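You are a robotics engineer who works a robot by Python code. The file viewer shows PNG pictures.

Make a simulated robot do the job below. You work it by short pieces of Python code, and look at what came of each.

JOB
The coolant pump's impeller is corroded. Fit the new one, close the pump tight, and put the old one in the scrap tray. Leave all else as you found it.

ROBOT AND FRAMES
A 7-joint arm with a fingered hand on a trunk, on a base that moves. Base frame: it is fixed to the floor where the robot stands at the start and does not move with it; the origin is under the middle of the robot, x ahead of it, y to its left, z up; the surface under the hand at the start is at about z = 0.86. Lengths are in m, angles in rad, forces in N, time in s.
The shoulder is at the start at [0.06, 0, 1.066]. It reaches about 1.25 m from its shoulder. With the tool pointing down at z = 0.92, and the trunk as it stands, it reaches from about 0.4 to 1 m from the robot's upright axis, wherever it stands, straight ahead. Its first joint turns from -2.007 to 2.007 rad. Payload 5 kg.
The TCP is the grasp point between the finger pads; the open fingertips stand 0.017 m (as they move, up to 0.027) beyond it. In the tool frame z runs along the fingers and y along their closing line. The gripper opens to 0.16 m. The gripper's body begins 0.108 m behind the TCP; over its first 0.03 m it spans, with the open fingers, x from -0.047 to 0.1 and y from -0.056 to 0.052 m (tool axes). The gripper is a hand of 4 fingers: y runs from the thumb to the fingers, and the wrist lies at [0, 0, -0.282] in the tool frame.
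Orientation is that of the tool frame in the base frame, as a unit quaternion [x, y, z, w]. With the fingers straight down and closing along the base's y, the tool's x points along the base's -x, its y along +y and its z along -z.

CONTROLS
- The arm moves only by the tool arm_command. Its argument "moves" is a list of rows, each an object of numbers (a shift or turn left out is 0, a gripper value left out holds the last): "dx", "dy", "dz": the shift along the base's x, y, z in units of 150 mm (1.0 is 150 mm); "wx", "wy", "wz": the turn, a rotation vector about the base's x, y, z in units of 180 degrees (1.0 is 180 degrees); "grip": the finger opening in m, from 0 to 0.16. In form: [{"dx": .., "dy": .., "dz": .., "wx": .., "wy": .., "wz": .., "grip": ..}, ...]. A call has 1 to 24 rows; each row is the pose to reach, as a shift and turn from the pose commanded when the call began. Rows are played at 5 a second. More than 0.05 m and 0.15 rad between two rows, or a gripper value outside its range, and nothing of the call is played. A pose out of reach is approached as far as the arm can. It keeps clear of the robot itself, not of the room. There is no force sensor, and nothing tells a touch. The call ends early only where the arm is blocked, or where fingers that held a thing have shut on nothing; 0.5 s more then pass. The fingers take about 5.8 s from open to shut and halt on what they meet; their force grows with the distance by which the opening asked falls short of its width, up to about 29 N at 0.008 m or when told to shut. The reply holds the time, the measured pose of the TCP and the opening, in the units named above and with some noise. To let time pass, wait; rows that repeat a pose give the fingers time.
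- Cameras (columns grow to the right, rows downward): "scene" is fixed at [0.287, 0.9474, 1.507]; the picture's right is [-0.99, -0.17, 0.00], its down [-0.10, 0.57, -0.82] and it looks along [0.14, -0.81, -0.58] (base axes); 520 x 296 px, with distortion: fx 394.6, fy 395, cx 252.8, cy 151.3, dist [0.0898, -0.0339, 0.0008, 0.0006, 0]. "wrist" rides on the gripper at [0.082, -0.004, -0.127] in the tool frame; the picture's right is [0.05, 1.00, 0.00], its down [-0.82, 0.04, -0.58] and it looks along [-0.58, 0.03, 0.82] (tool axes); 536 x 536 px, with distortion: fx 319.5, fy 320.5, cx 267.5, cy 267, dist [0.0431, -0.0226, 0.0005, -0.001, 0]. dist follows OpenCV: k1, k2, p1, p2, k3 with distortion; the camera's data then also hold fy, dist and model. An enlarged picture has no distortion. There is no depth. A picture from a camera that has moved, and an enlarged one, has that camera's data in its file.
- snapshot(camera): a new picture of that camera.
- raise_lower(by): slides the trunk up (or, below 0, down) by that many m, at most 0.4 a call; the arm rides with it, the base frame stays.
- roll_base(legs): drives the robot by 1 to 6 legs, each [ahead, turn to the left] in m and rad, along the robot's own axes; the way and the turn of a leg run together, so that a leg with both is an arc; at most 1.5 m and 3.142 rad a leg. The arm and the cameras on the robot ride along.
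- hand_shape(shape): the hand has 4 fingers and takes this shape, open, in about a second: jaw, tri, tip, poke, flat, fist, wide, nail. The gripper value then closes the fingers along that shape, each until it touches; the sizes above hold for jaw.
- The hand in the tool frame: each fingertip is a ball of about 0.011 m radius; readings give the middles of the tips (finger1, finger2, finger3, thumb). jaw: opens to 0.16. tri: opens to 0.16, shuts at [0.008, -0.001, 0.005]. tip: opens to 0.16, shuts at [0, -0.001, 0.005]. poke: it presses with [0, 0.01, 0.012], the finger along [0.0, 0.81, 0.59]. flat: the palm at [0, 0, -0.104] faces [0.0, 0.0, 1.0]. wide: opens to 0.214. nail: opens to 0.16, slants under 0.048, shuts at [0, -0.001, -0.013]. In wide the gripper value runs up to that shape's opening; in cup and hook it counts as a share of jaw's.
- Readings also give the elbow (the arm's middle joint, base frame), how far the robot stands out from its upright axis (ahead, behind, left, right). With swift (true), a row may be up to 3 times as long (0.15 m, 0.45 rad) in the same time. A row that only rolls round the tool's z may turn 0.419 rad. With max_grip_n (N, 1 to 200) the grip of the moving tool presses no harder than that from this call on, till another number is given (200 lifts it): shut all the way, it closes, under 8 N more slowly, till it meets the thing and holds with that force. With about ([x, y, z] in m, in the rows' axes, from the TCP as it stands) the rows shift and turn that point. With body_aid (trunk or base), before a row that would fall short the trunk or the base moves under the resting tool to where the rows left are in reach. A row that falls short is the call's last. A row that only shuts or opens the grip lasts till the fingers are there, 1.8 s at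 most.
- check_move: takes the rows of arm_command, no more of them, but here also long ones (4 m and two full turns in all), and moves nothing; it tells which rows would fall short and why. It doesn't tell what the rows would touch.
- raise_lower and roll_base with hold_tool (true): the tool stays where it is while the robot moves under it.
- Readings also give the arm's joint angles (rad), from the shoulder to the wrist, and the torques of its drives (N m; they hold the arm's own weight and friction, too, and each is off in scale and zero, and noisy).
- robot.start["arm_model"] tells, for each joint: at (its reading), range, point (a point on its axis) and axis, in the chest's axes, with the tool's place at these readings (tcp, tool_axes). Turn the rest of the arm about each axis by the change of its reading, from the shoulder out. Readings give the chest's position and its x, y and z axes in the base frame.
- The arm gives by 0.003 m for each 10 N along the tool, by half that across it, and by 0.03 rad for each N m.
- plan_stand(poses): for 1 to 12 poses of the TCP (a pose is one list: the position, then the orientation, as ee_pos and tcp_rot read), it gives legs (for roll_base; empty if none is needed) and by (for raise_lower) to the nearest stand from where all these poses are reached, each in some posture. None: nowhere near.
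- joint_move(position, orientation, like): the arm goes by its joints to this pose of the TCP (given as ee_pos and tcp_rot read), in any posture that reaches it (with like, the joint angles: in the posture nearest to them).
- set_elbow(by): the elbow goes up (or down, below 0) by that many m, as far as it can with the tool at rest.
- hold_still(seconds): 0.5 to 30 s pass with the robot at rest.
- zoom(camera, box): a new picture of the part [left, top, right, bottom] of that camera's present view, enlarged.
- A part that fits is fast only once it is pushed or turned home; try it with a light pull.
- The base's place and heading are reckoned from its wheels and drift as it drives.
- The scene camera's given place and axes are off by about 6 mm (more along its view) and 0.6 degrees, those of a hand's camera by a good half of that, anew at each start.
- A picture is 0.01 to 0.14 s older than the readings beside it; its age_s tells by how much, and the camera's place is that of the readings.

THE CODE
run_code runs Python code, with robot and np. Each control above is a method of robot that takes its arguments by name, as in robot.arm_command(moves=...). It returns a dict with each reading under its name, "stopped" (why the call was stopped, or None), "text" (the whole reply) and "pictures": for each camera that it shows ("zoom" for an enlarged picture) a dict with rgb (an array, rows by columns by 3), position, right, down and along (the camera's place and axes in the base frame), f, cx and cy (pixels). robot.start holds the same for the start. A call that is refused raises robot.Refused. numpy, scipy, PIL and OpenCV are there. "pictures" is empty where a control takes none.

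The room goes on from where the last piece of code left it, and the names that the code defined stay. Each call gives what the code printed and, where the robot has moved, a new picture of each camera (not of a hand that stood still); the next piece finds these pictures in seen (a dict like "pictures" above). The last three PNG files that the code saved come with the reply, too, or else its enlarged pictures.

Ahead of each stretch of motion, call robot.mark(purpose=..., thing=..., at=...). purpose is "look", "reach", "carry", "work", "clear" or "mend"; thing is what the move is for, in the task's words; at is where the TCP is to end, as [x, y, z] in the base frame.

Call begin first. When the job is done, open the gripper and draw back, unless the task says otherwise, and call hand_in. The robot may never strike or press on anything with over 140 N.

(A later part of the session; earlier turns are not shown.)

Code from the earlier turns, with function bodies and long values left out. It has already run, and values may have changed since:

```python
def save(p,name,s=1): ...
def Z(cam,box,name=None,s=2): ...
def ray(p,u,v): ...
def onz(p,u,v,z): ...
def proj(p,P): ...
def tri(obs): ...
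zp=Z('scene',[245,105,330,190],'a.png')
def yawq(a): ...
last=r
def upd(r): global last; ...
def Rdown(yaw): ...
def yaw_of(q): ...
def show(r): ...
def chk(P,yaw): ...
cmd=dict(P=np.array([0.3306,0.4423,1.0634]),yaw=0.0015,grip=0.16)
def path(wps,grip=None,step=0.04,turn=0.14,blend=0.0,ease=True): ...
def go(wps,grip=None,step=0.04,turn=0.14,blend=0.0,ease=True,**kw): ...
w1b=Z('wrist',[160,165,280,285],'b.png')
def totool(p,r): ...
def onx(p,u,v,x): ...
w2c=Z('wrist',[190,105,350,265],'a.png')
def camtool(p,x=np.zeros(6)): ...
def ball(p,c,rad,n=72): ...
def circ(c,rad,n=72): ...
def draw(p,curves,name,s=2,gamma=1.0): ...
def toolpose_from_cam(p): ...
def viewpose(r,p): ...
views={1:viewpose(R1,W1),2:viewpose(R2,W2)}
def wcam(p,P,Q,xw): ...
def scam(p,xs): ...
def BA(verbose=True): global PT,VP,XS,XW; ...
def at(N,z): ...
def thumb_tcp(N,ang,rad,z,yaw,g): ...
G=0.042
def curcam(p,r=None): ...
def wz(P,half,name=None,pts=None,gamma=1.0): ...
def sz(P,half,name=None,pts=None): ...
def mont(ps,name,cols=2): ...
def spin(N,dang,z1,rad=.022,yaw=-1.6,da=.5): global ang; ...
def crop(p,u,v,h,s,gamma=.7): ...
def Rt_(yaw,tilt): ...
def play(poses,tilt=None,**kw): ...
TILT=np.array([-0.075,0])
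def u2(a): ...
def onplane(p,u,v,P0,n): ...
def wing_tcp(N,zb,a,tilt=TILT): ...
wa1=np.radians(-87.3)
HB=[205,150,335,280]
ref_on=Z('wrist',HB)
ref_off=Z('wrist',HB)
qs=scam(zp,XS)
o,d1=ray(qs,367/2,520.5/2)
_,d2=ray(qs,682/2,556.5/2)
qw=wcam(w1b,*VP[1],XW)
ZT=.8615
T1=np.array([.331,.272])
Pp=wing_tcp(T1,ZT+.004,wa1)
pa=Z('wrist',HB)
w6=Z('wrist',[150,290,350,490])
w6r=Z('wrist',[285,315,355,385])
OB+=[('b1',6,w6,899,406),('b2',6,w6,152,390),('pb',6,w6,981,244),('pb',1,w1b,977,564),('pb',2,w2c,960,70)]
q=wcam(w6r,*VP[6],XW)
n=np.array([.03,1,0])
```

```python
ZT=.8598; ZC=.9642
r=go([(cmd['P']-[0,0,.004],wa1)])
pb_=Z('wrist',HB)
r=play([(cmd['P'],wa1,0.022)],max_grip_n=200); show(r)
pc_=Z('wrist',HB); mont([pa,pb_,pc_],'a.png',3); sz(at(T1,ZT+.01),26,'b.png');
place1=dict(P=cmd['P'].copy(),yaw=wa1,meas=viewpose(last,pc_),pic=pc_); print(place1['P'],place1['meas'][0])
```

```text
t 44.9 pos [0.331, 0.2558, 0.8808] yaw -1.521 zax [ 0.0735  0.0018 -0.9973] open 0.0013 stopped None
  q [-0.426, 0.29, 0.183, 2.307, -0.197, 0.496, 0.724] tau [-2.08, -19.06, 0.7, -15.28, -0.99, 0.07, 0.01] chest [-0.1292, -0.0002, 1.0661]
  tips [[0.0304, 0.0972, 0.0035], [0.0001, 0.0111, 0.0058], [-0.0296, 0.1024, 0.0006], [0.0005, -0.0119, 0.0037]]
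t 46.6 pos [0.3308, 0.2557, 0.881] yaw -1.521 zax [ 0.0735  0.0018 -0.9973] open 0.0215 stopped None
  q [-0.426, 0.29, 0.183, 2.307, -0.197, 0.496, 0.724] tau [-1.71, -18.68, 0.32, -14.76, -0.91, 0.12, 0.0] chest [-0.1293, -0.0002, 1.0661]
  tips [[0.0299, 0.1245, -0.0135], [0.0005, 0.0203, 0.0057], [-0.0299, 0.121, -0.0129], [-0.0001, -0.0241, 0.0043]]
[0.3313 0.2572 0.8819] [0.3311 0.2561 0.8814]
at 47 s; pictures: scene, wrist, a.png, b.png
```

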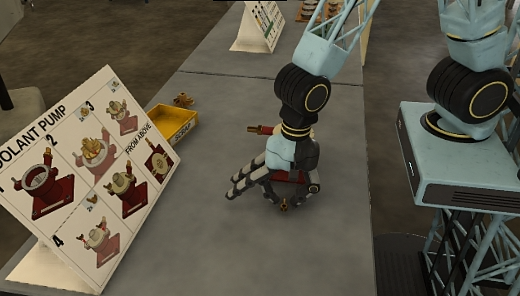

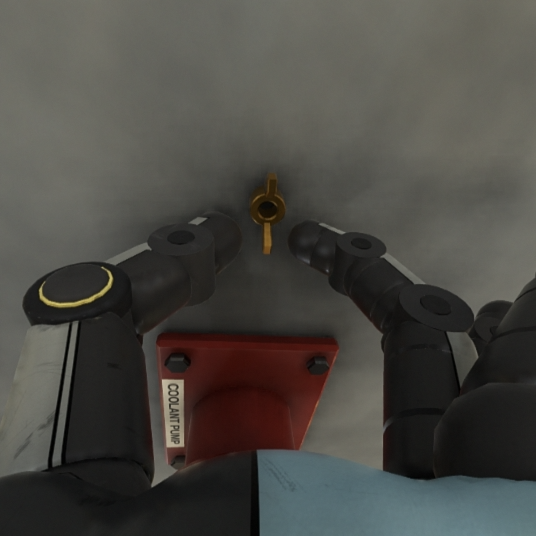

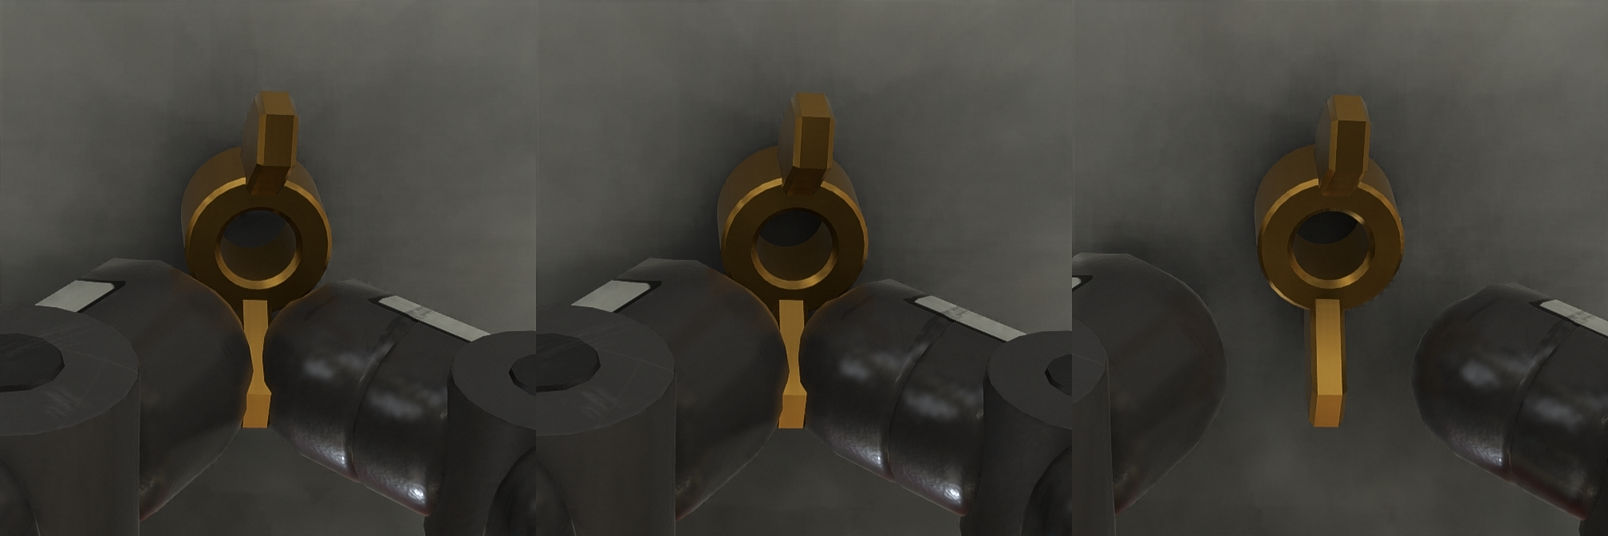

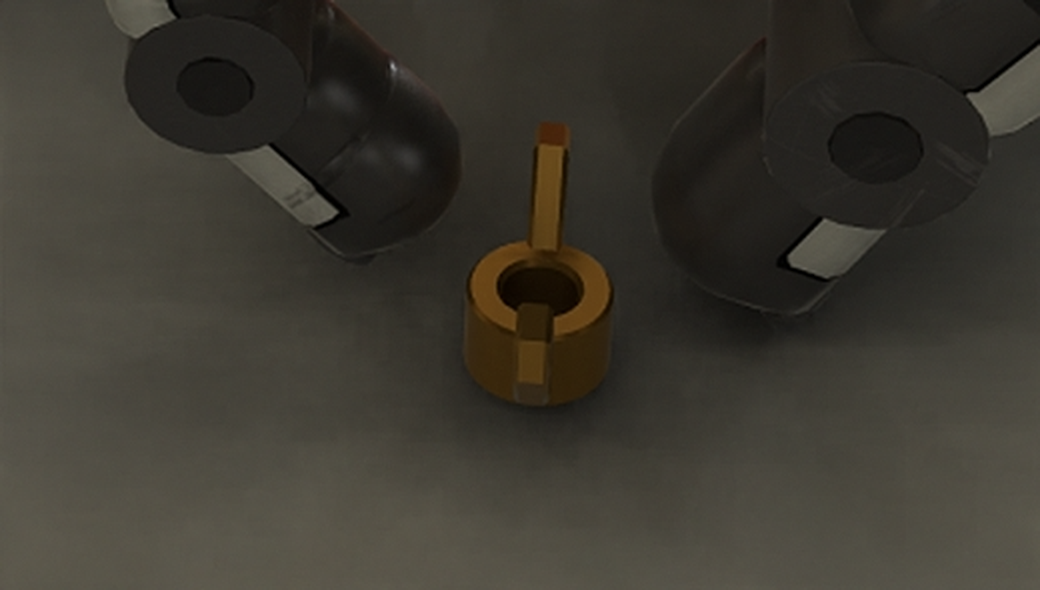

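```python
N2=PT['stud2'][:2].copy()
ang=np.radians(-160)
Ps=thumb_tcp(N2,ang,.026,.9845,-1.6,G)
robot.mark(purpose='reach',thing='far wing nut of the pump',at=list(Ps))
r=go([(at(cmd['P'][:2],1.04),None),(at(Ps[:2],1.04),-1.6),(Ps+[0,0,.02],-1.6)],grip=G,step=.035,blend=.05,tilt=[0,0])
w7=wz(at(N2,.977),70); views[7]=viewpose(last,Z('wrist',HB))
r=go([(Ps,-1.6)],step=.012)
w8=wz(at(N2,.977),70); views[8]=viewpose(last,Z('wrist',HB))
draw(w7,[proj(w7,list(PT.values()))],'a.png');draw(w8,[proj(w8,list(PT.values()))],'b.png')
```

```text
t 49.7 pos [0.3369, 0.025, 1.0048] yaw -1.605 zax [-0.0014 -0.0014 -1.    ] open 0.0416 stopped None
  q [-0.106, -0.01, -0.047, 2.32, -0.003, 0.834, 0.096] tau [-2.34, -12.17, 0.59, -19.05, -0.67, 0.13, 0.12] chest [-0.1295, -0.0005, 1.0661]
  tips [[0.0304, 0.1258, -0.0152], [0.0005, 0.0323, 0.0065], [-0.0297, 0.1217, -0.0127], [0.0007, -0.0329, 0.004]]
t 50.7 pos [0.337, 0.0228, 0.985] yaw -1.605 zax [-0.     -0.0028 -1.    ] open 0.0416 stopped None
  q [-0.105, 0.021, -0.049, 2.342, -0.003, 0.78, 0.091] tau [-2.64, -12.35, 0.56, -18.34, -0.68, 0.04, -0.05] chest [-0.1293, -0.0003, 1.0661]
  tips [[0.0304, 0.1258, -0.0152], [0.0005, 0.0323, 0.0065], [-0.0297, 0.1217, -0.0127], [0.0007, -0.0329, 0.004]]
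at 51 s; pictures: scene, wrist, a.png, b.png
```

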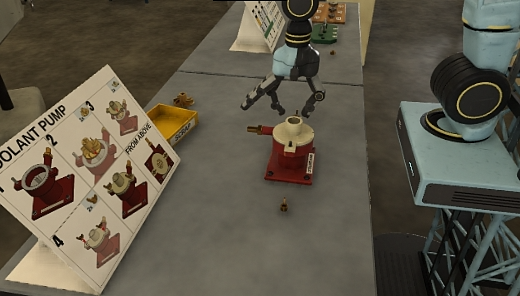

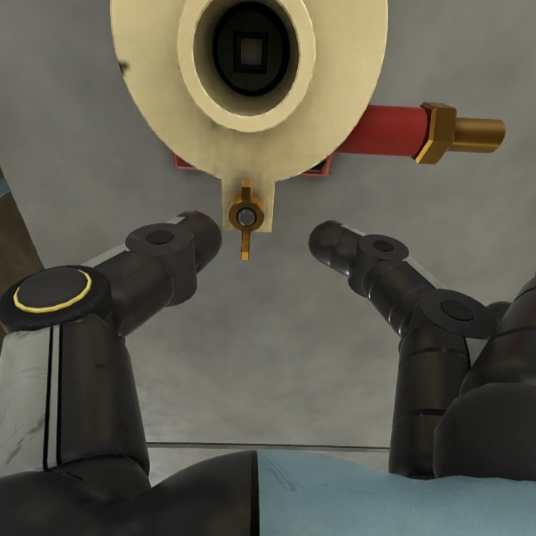

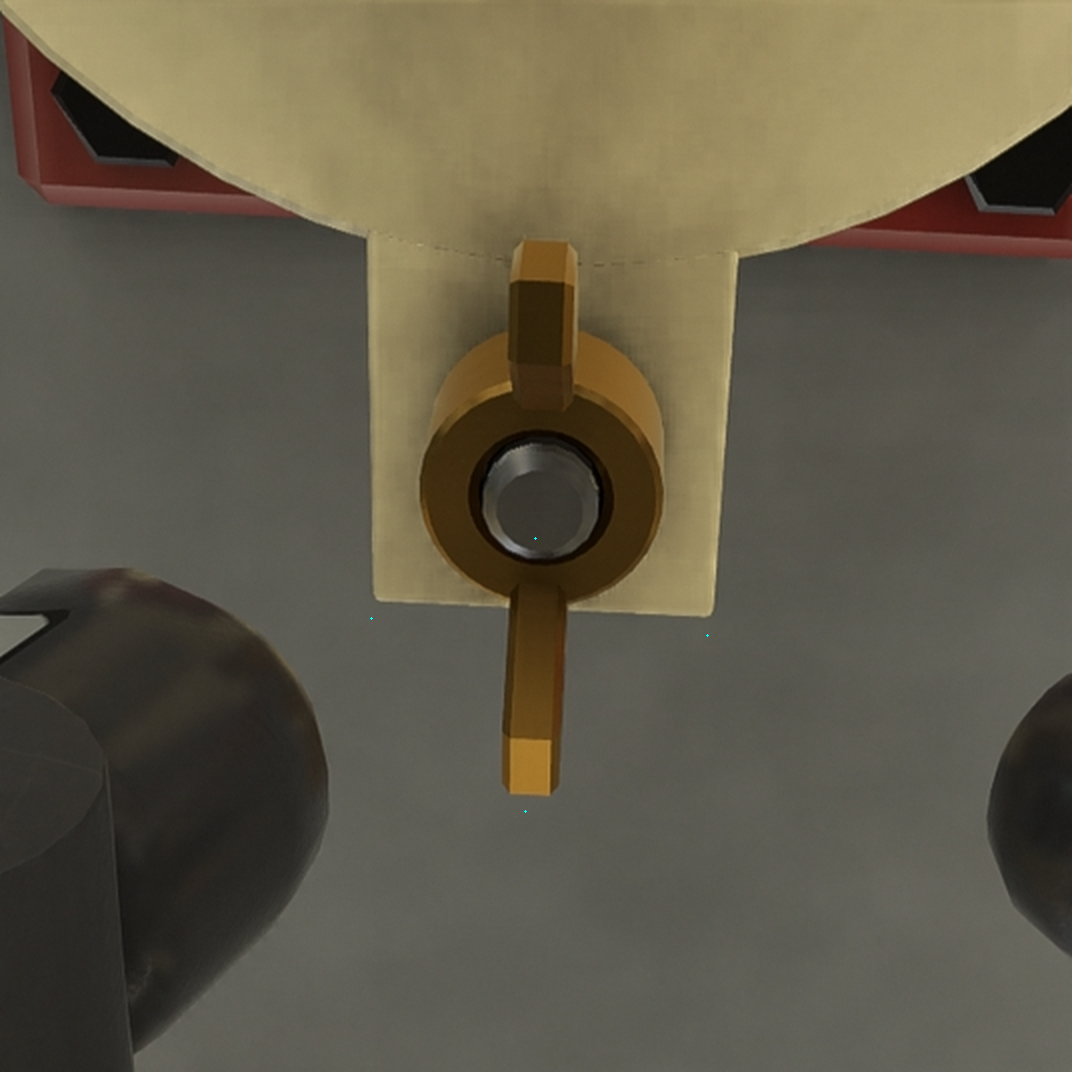

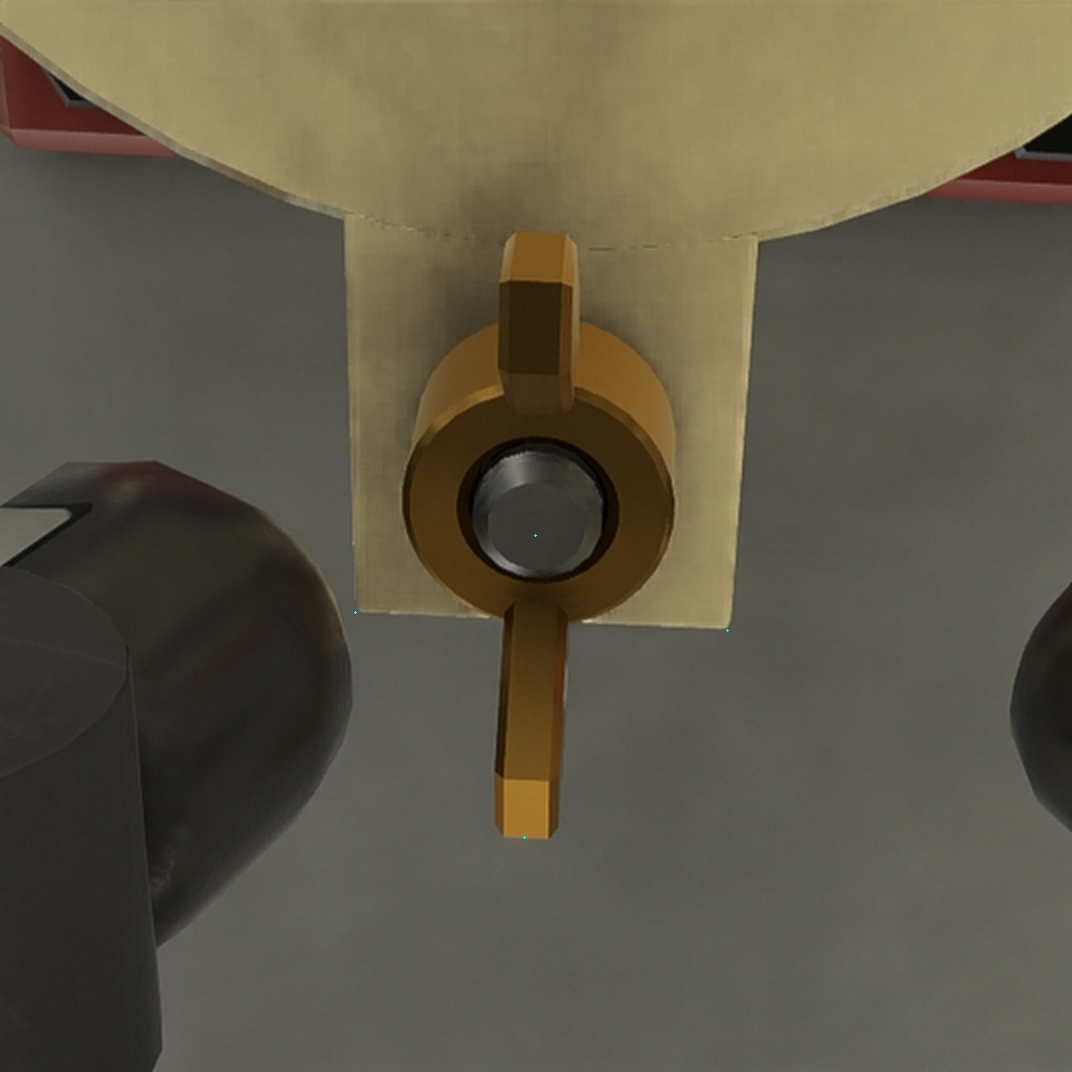

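```python
OB+=[('stud2',7,w7,540,511),('ear2',7,w7,374,601),('ear2b',7,w7,712,617),('wing2out',7,w7,530,795),('stud2',8,w8,538,525),('ear2',8,w8,357,612),('ear2b',8,w8,731,629),('wing2out',8,w8,526,837)]
BA(False); print(PT['stud1'],PT['stud2'],PT['tube'],PT['earTL'],XW)
N1=PT['stud1'][:2].copy(); N2=PT['stud2'][:2].copy()
tube_before=Z('wrist',[185,0,315,130]); draw(tube_before,[],'c.png',gamma=.5)
robot.mark(purpose='work',thing='far wing nut: loosen and spin it up the stud',at=list(thumb_tcp(N2,np.radians(-135),.022,.99,-1.6,G)))
spin(N2,np.radians(70),.9845,rad=.0215,da=.25)
q=wz(at(N2,.977),70,'a.png'); sz(at(N2,.977),26,'b.png');
```

```text
[0.3308 0.161  0.9771] [0.3271 0.0332 0.9773] [0.329  0.0969 0.9966] [0.3185 0.175  0.9642] [-0.003  -0.0009 -0.0017 -0.0066 -0.0012 -0.0077]
t 52.2 pos [0.3599, 0.0102, 0.9843] yaw -1.605 zax [-0.0029 -0.0028 -1.    ] open 0.0432 stopped None
  q [-0.087, 0.065, -0.063, 2.292, 0.002, 0.789, 0.058] tau [-1.58, -14.24, -0.05, -21.63, -0.72, -0.71, -0.03] chest [-0.1296, -0.0004, 1.0661]
  tips [[0.0304, 0.1258, -0.0152], [0.0005, 0.0323, 0.0065], [-0.0297, 0.1217, -0.0127], [0.0002, -0.0362, 0.0045]]
at 52 s; pictures: scene, wrist, c.png, a.png, b.png
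```

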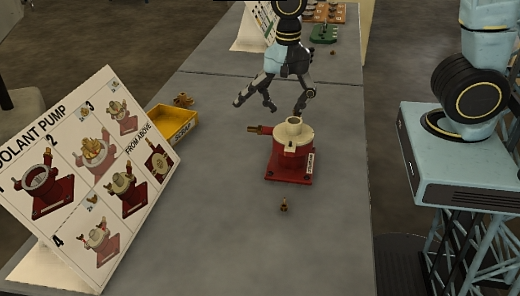

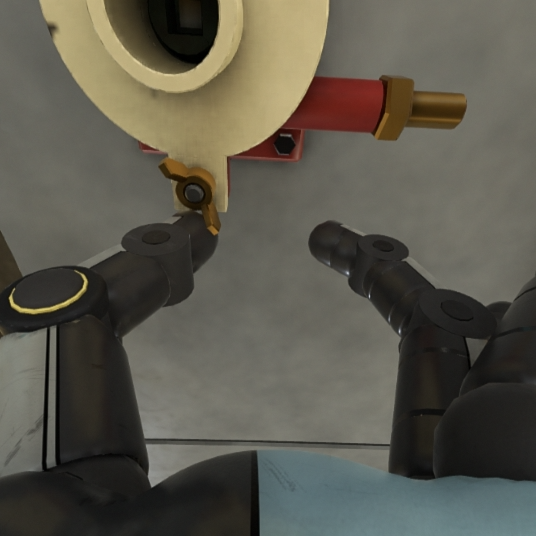

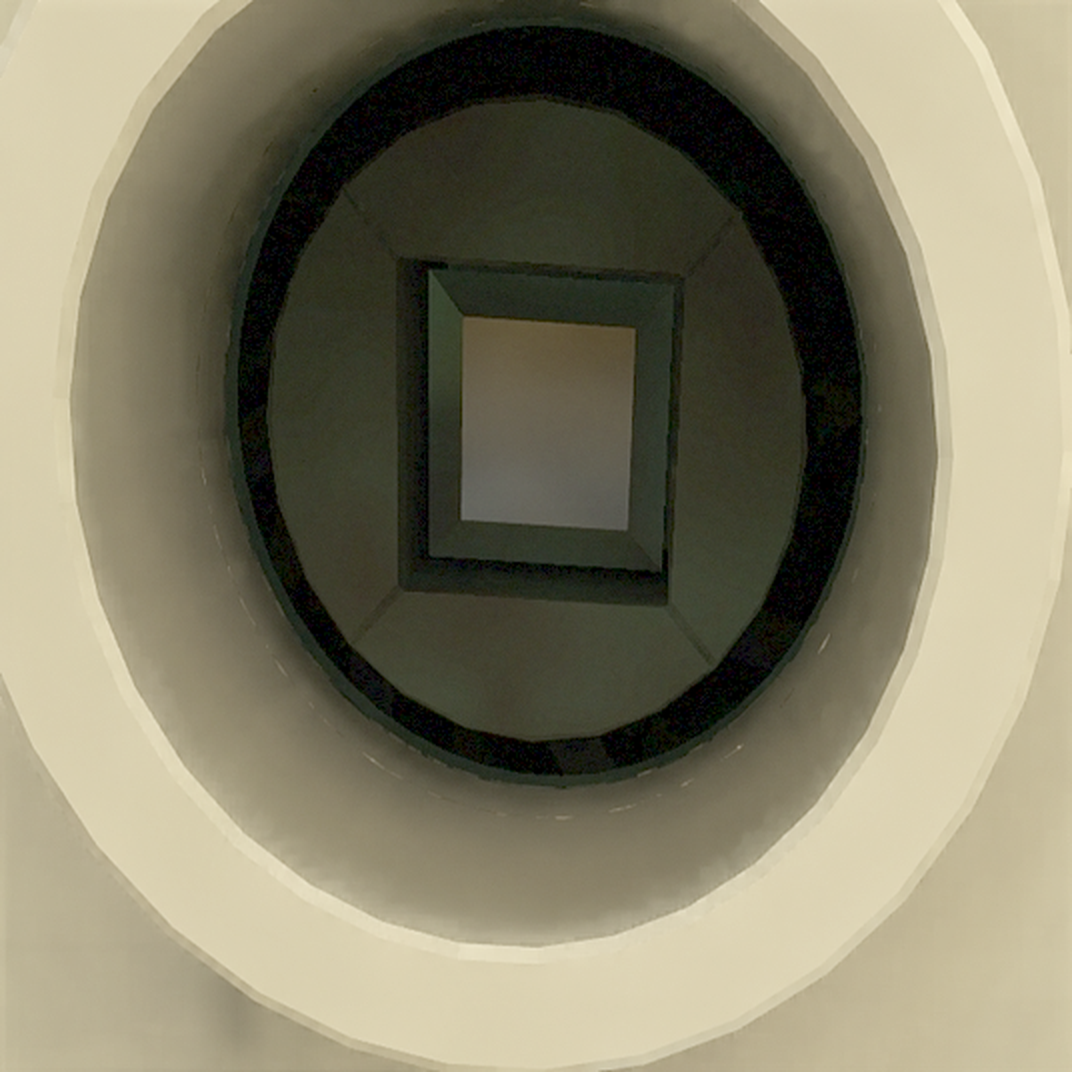

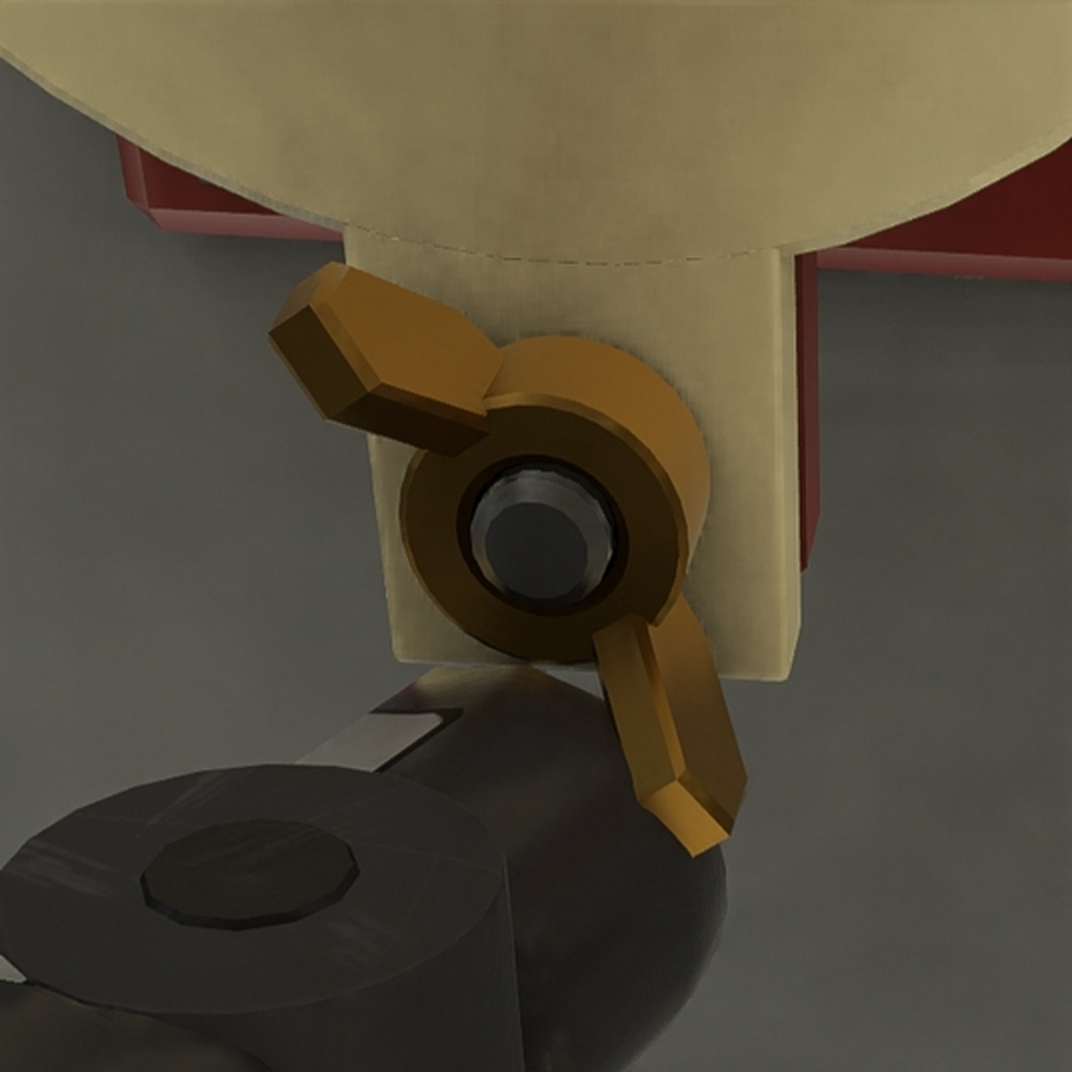

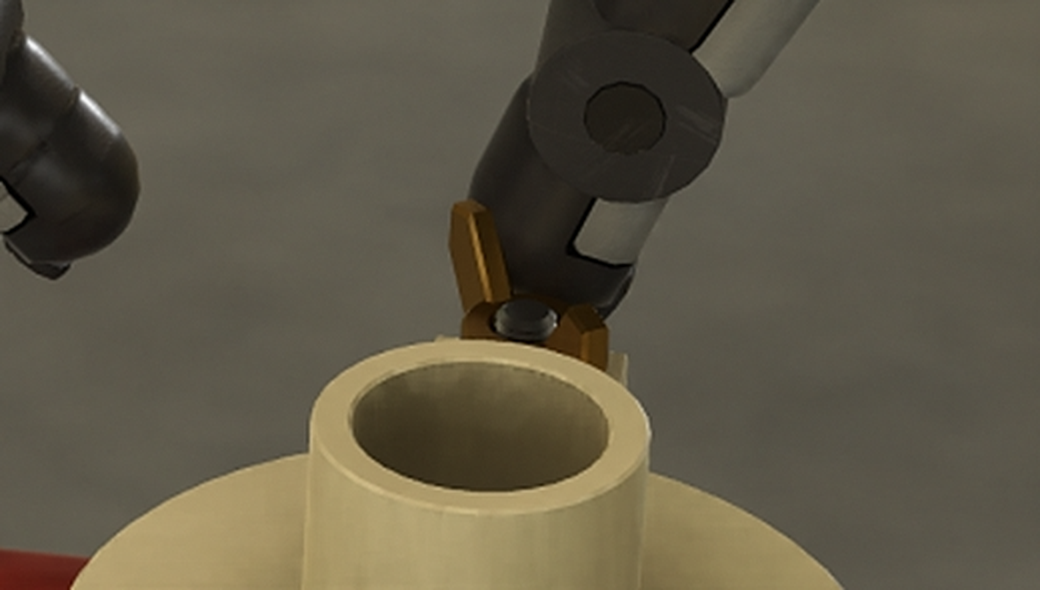

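```python
spin(N2,np.radians(5*360-43),.9905,rad=.0215,da=.52)
q=wz(at(N2,.98),60,'a.png'); sz(at(N2,.977),26,'b.png');
```

```text
t 65.7 pos [0.3444, 0.0164, 0.9901] yaw -1.605 zax [-0.0014 -0.0014 -1.    ] open 0.0421 stopped None
  q [-0.106, 0.028, -0.068, 2.32, 0.002, 0.798, 0.072] tau [-2.3, -13.48, -0.06, -19.25, -0.8, 0.17, 0.03] chest [-0.1293, -0.0004, 1.0661]
  tips [[0.0304, 0.1258, -0.0152], [0.0005, 0.0323, 0.0065], [-0.0297, 0.1217, -0.0127], [-0.0001, -0.0343, 0.0043]]
at 66 s; pictures: scene, wrist, a.png, b.png
```

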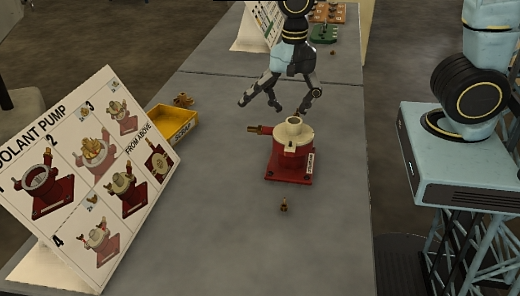

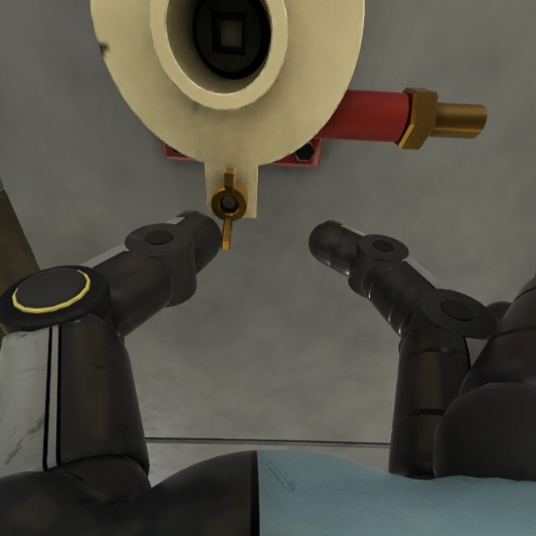

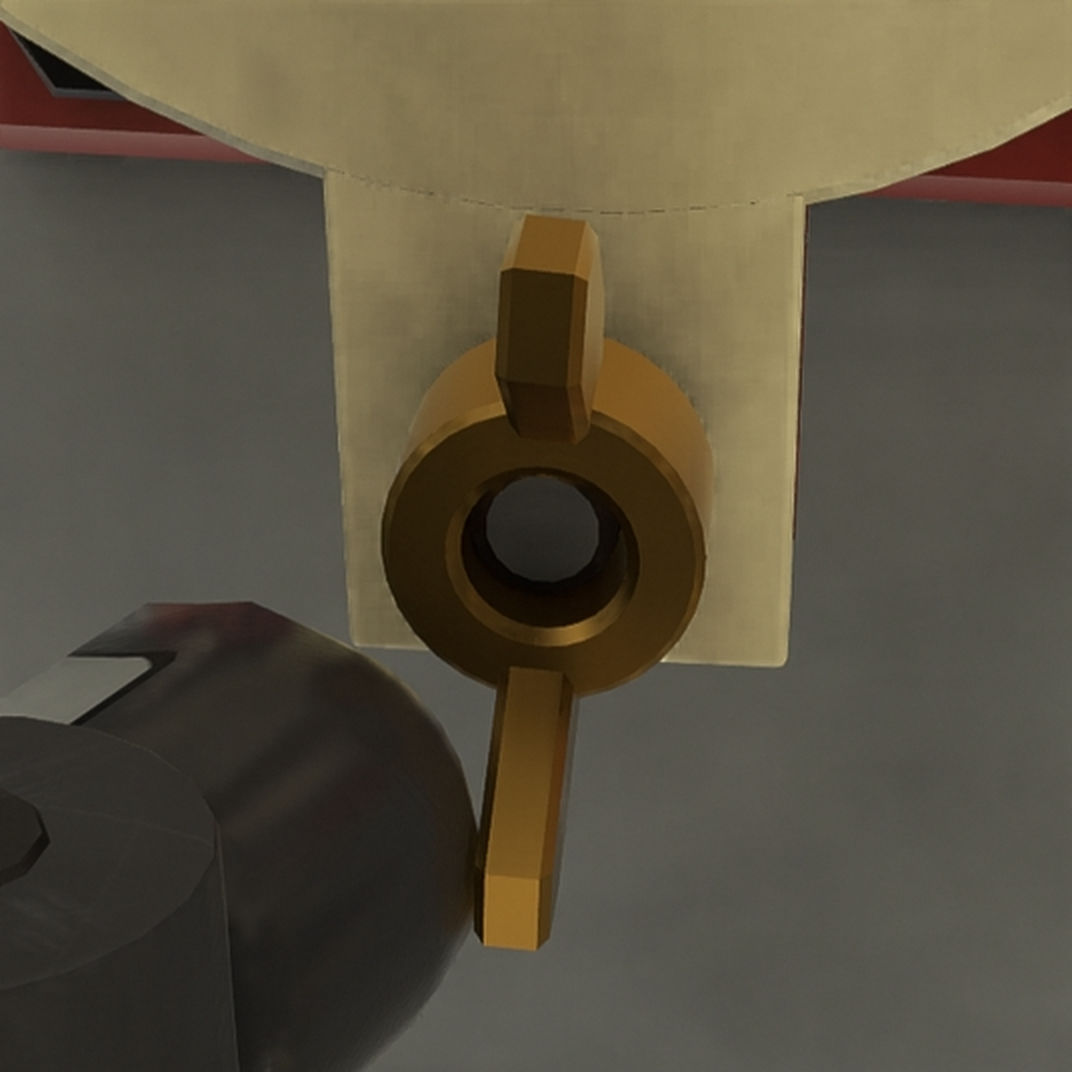

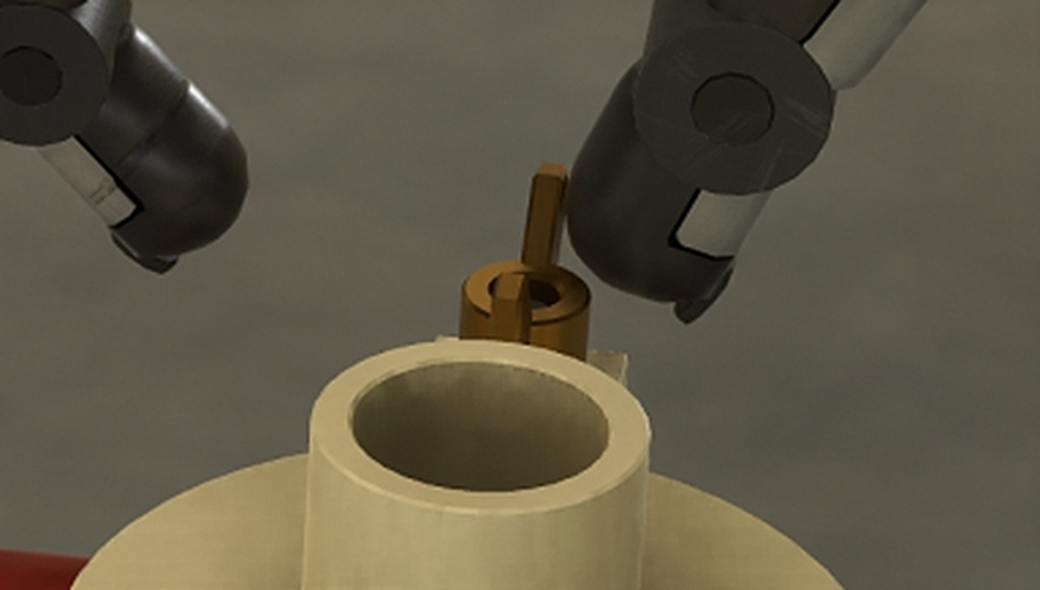

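```python
a=onz(q,543/2,271/2,.989); b=onz(q,511/2,948/2,.989); wa2=np.arctan2(*(b-a)[1::-1]); print((a+b)/2,np.degrees(wa2),onz(q,543/2,528/2,.9772))
Pg=wing_tcp(N2,ZC+.0051,wa2); print(Pg)
robot.mark(purpose='reach',thing='far wing nut',at=list(Pg))
rows=path([(Pg,wa2)],grip=0.018,step=.008,ease=False); rows[0]=(*rows[0][:2],None)
r=play(rows,tilt=TILT); show(r)
p=Z('wrist',HB); mont([ref_on,p],'a.png')
```

```text
[0.327 0.032 0.989] -95.12161202467412 [0.3267 0.0324 0.9772]
[0.3254 0.0185 0.9897]
t 66.8 pos [0.3242, 0.0189, 0.9889] yaw -1.660 zax [ 0.079  -0.0064 -0.9969] open 0.0239 stopped None
  q [-0.115, -0.052, -0.058, 2.41, -0.023, 0.705, 0.162] tau [-1.42, -10.37, -0.15, -19.17, -0.72, 0.01, 0.09] chest [-0.1292, -0.0003, 1.0661]
  tips [[0.0304, 0.1258, -0.0152], [-0.0004, 0.0202, 0.0058], [-0.0297, 0.1226, -0.0139], [-0.0002, -0.0238, 0.0043]]
at 67 s; pictures: scene, wrist, a.png
```

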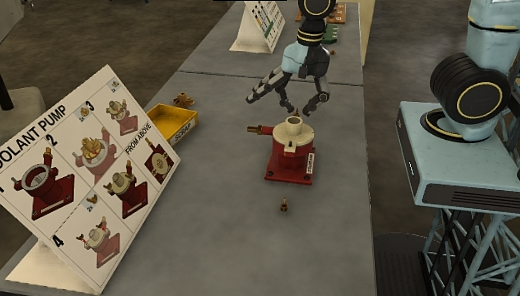

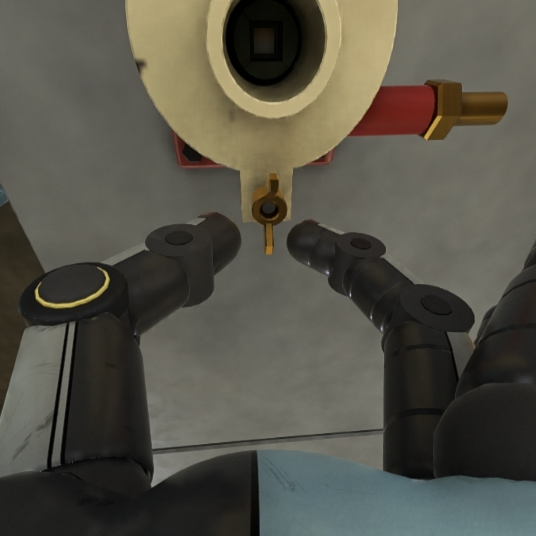

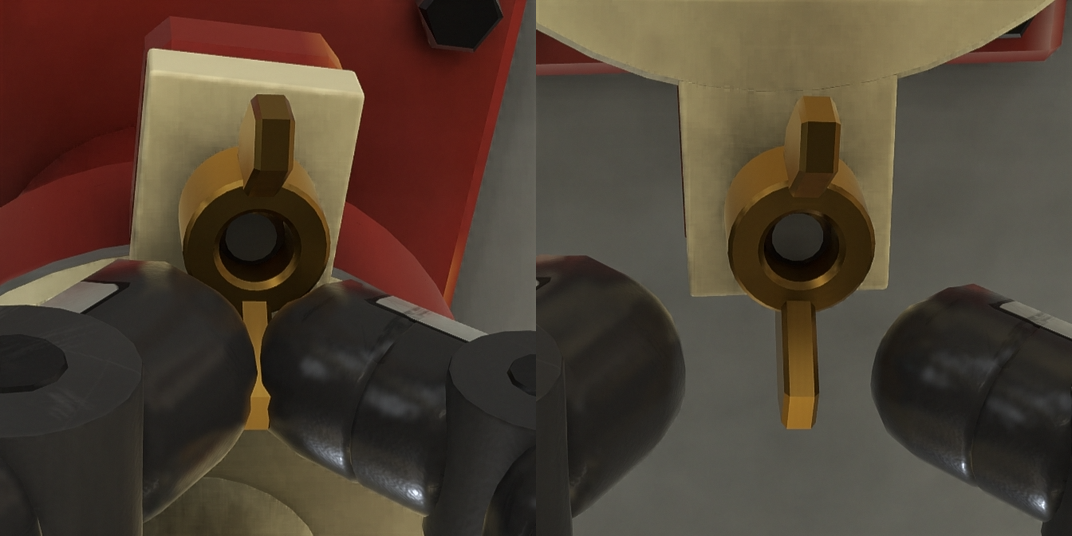

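```python
Pg=Pg+[.001,0,0]
r=play([(Pg,wa2,0.016),(Pg,wa2,0.0)],max_grip_n=12); show(r)
ref2_on=Z('wrist',HB); ref2_on_pose=viewpose(last,ref2_on); Pg2=Pg.copy(); print(ref2_on_pose[0])
T2=np.array([.335,-.10]); Pp=wing_tcp(T2,ZT+.0008,wa2)
robot.mark(purpose='carry',thing='far wing nut',at=list(Pp))
r=go([(Pg+[0,0,.018],wa2)],step=.008)
p=Z('wrist',HB); mont([ref2_on,p],'a.png'); sz(at(N2,.985),26,'b.png');
```

```text
t 68.7 pos [0.3272, 0.019, 0.9889] yaw -1.659 zax [ 0.0789 -0.0063 -0.9969] open 0.002 stopped None
  q [-0.113, -0.047, -0.059, 2.407, -0.021, 0.703, 0.161] tau [-1.77, -11.32, 0.42, -17.45, -0.81, 0.15, 0.13] chest [-0.1293, -0.0003, 1.0661]
  tips [[0.0311, 0.1126, -0.0051], [0.0, 0.0093, 0.0063], [-0.0305, 0.1129, -0.0053], [0.0003, -0.013, 0.0036]]
[0.3264 0.0194 0.9894]
t 69.8 pos [0.3265, 0.0184, 1.008] yaw -1.659 zax [ 0.0789 -0.0063 -0.9969] open 0.0019 stopped None
  q [-0.113, -0.075, -0.058, 2.386, -0.023, 0.752, 0.162] tau [-1.98, -10.21, 0.36, -19.83, -0.82, 0.07, 0.16] chest [-0.1294, -0.0003, 1.0661]
  tips [[0.0301, 0.0992, 0.0029], [0.0, 0.0093, 0.0063], [-0.0301, 0.0936, 0.0035], [0.0003, -0.013, 0.0036]]
at 70 s; pictures: scene, wrist, a.png, b.png
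```

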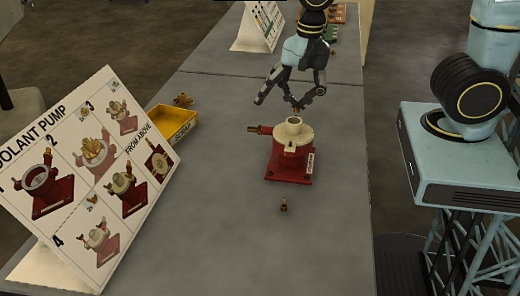

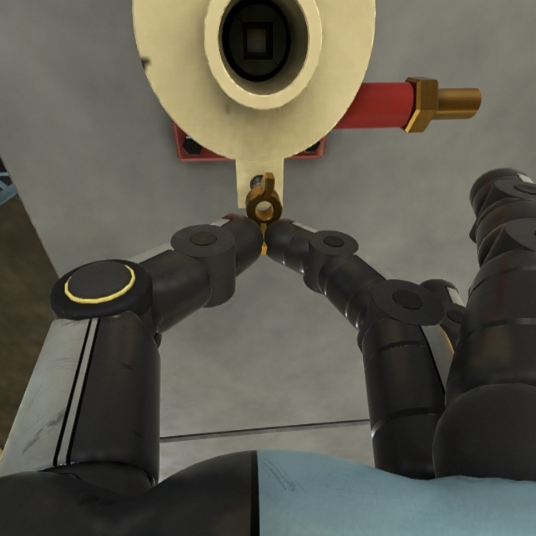

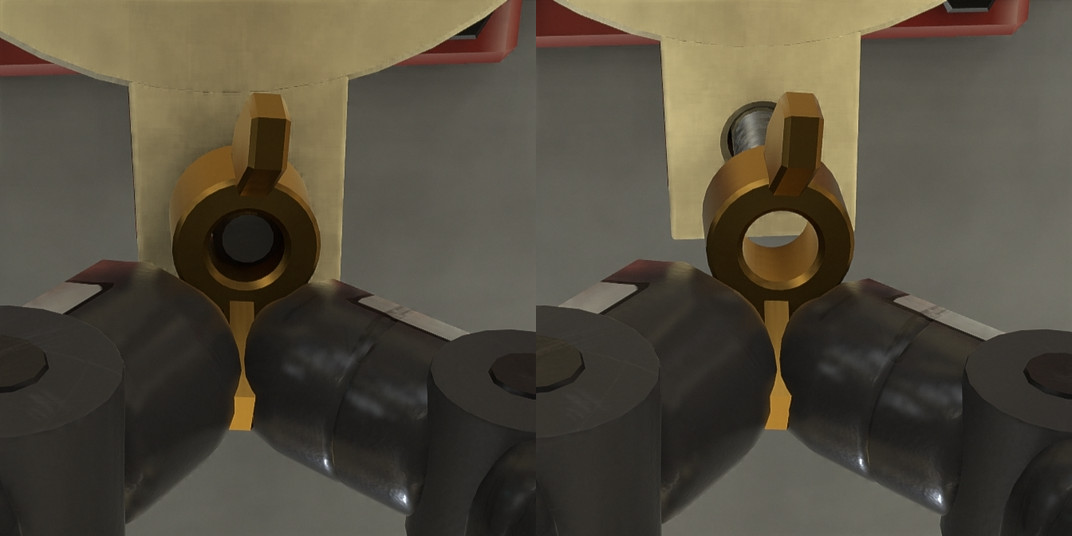

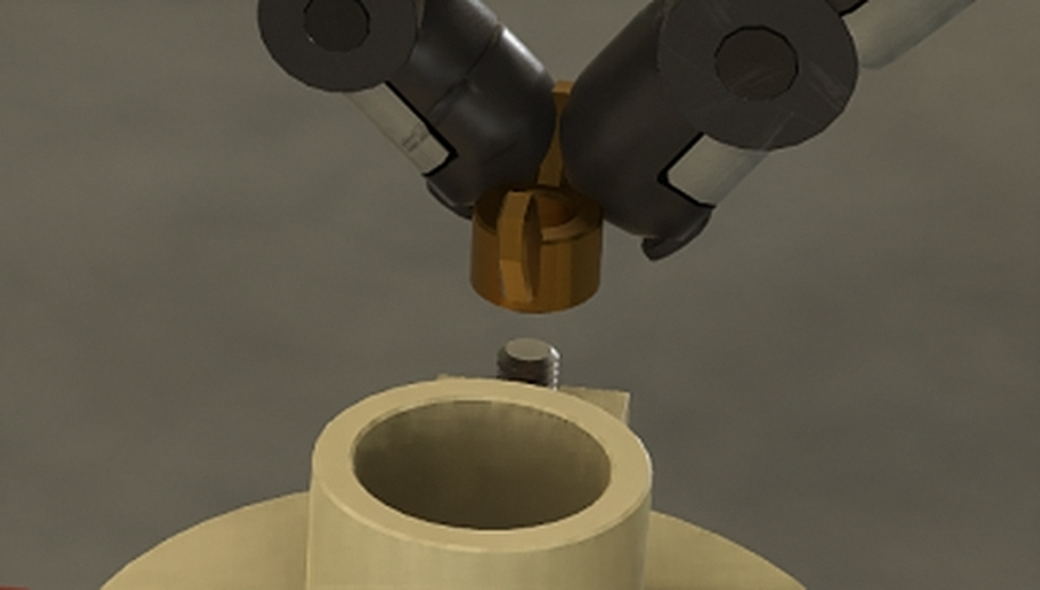

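```python
ref2_off=p
rows=path([(at(Pp[:2],1.008),None),(Pp+[0,0,.012],wa2)],step=.03,blend=.05)+[(Pp+[0,0,.005],wa2,None),(Pp+[0,0,.0015],wa2,None),(Pp,wa2,None)]
r=play(rows); show(r)
p=Z('wrist',HB); mont([ref2_off,p],'a.png')
```

```text
t 72.5 pos [0.332, -0.1139, 0.8816] yaw -1.659 zax [ 0.0789 -0.0063 -0.9969] open 0.0018 stopped None
  q [0.079, 0.201, -0.223, 2.452, 0.148, 0.421, -0.34] tau [-1.36, -16.15, -0.23, -14.53, -0.65, -0.02, 0.16] chest [-0.1293, -0.0003, 1.0661]
  tips [[0.0301, 0.0992, 0.0029], [-0.0003, 0.0083, 0.0062], [-0.0301, 0.0936, 0.0035], [0.0003, -0.013, 0.0036]]
at 73 s; pictures: scene, wrist, a.png
```

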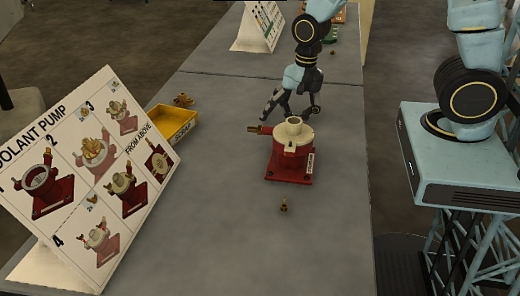

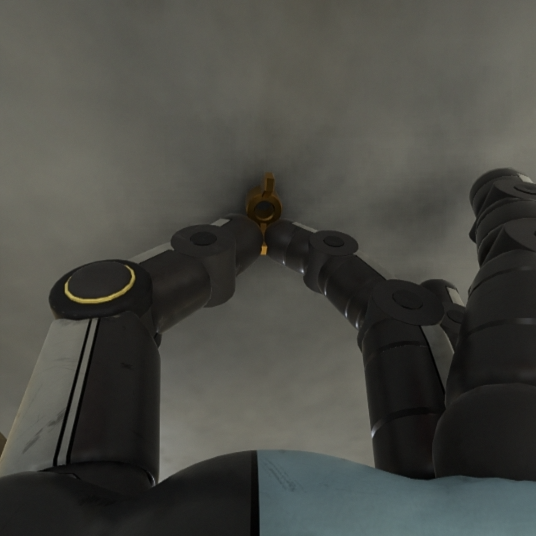

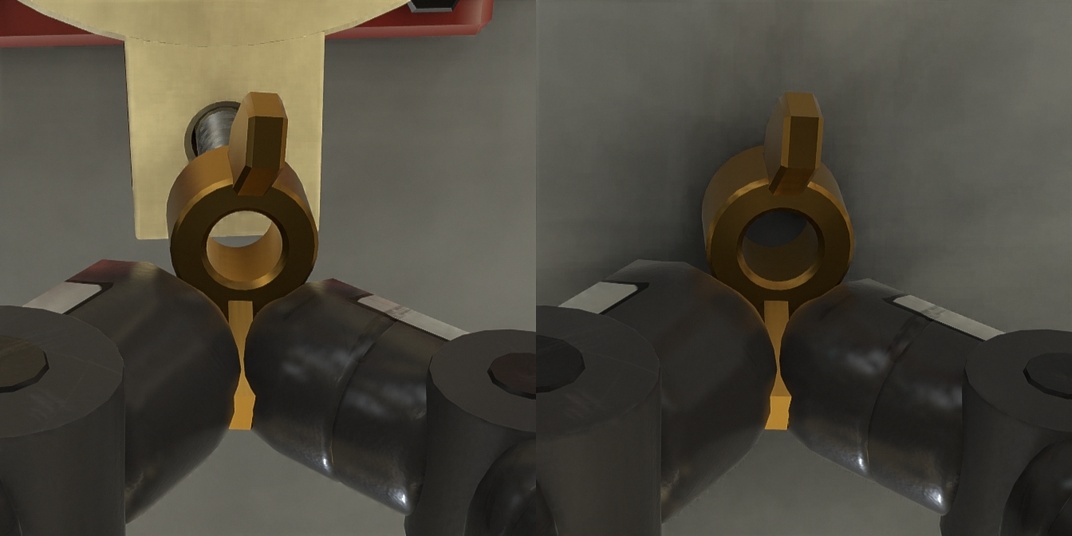

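```python
robot.mark(purpose='clear',thing='far wing nut',at=list(cmd['P']))
r=play([(cmd['P'],wa2,0.022)],max_grip_n=200); show(r)
pc2=Z('wrist',HB); place2=dict(P=cmd['P'].copy(),yaw=wa2,meas=viewpose(last,pc2),pic=pc2); print(place2['P'],place2['meas'][0])
mont([p,pc2],'a.png')
PC=(N1+N2)/2; YP=np.arctan2(*(N2-N1)[::-1]); print(PC,YP)
TC=np.array([-.034,0])
def pinch_tcp(xy,z,yaw,tilt): return at(np.array(xy),z)-Rt_(yaw,tilt).apply([0,0,.0051])
Pcv=pinch_tcp(PC,.9845,YP,TC)
robot.mark(purpose='reach',thing='pump cover',at=list(Pcv))
r=go([(at(cmd['P'][:2],1.045),None),(at(Pcv[:2],1.045),YP),(Pcv+[0,0,.03],YP)],grip=.058,step=.035,blend=.05,tilt=TC)
r=go([(Pcv,YP)],step=.015)
q=wz(Pcv,130,'b.png',pts=[circ(at(PC,.9966),.0205,36),at(N1,.9771),at(N2,.9771)]); sz(Pcv,40,'c.png');
```

```text
t 74.0 pos [0.332, -0.1141, 0.8814] yaw -1.659 zax [ 0.0789 -0.0063 -0.9969] open 0.0225 stopped None
  q [0.079, 0.201, -0.222, 2.452, 0.15, 0.421, -0.34] tau [-1.58, -15.41, -0.97, -14.87, -0.76, -0.06, 0.07] chest [-0.1293, -0.0004, 1.0661]
  tips [[0.0299, 0.1223, -0.0123], [0.0006, 0.0205, 0.006], [-0.0303, 0.1236, -0.0139], [0.0007, -0.0248, 0.0041]]
[ 0.3333 -0.1147  0.881 ] [ 0.3325 -0.1137  0.8819]
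[0.3289 0.0971] -1.5996650321864674
t 77.0 pos [0.3271, 0.0965, 1.0192] yaw -1.602 zax [ 0.0381 -0.0048 -0.9993] open 0.0577 stopped None
  q [-0.185, -0.045, 0.063, 2.321, -0.012, 0.831, 0.288] tau [-1.55, -11.72, 0.28, -18.8, -0.73, 0.04, 0.05] chest [-0.1294, -0.0004, 1.0661]
  tips [[0.03, 0.1253, -0.0148], [-0.0007, 0.0402, 0.0055], [-0.0298, 0.1234, -0.0148], [-0.0003, -0.0411, 0.0048]]
t 78.3 pos [0.3282, 0.0967, 0.9886] yaw -1.602 zax [ 0.0381 -0.0048 -0.9993] open 0.0577 stopped None
  q [-0.183, -0.002, 0.063, 2.356, -0.016, 0.752, 0.29] tau [-2.75, -12.18, -0.28, -19.47, -0.73, 0.06, -0.01] chest [-0.1294, -0.0003, 1.0661]
  tips [[0.03, 0.1253, -0.0148], [-0.0007, 0.0402, 0.0055], [-0.0298, 0.1234, -0.0148], [-0.0003, -0.0411, 0.0048]]
at 78 s; pictures: scene, wrist, a.png, b.png, c.png
```

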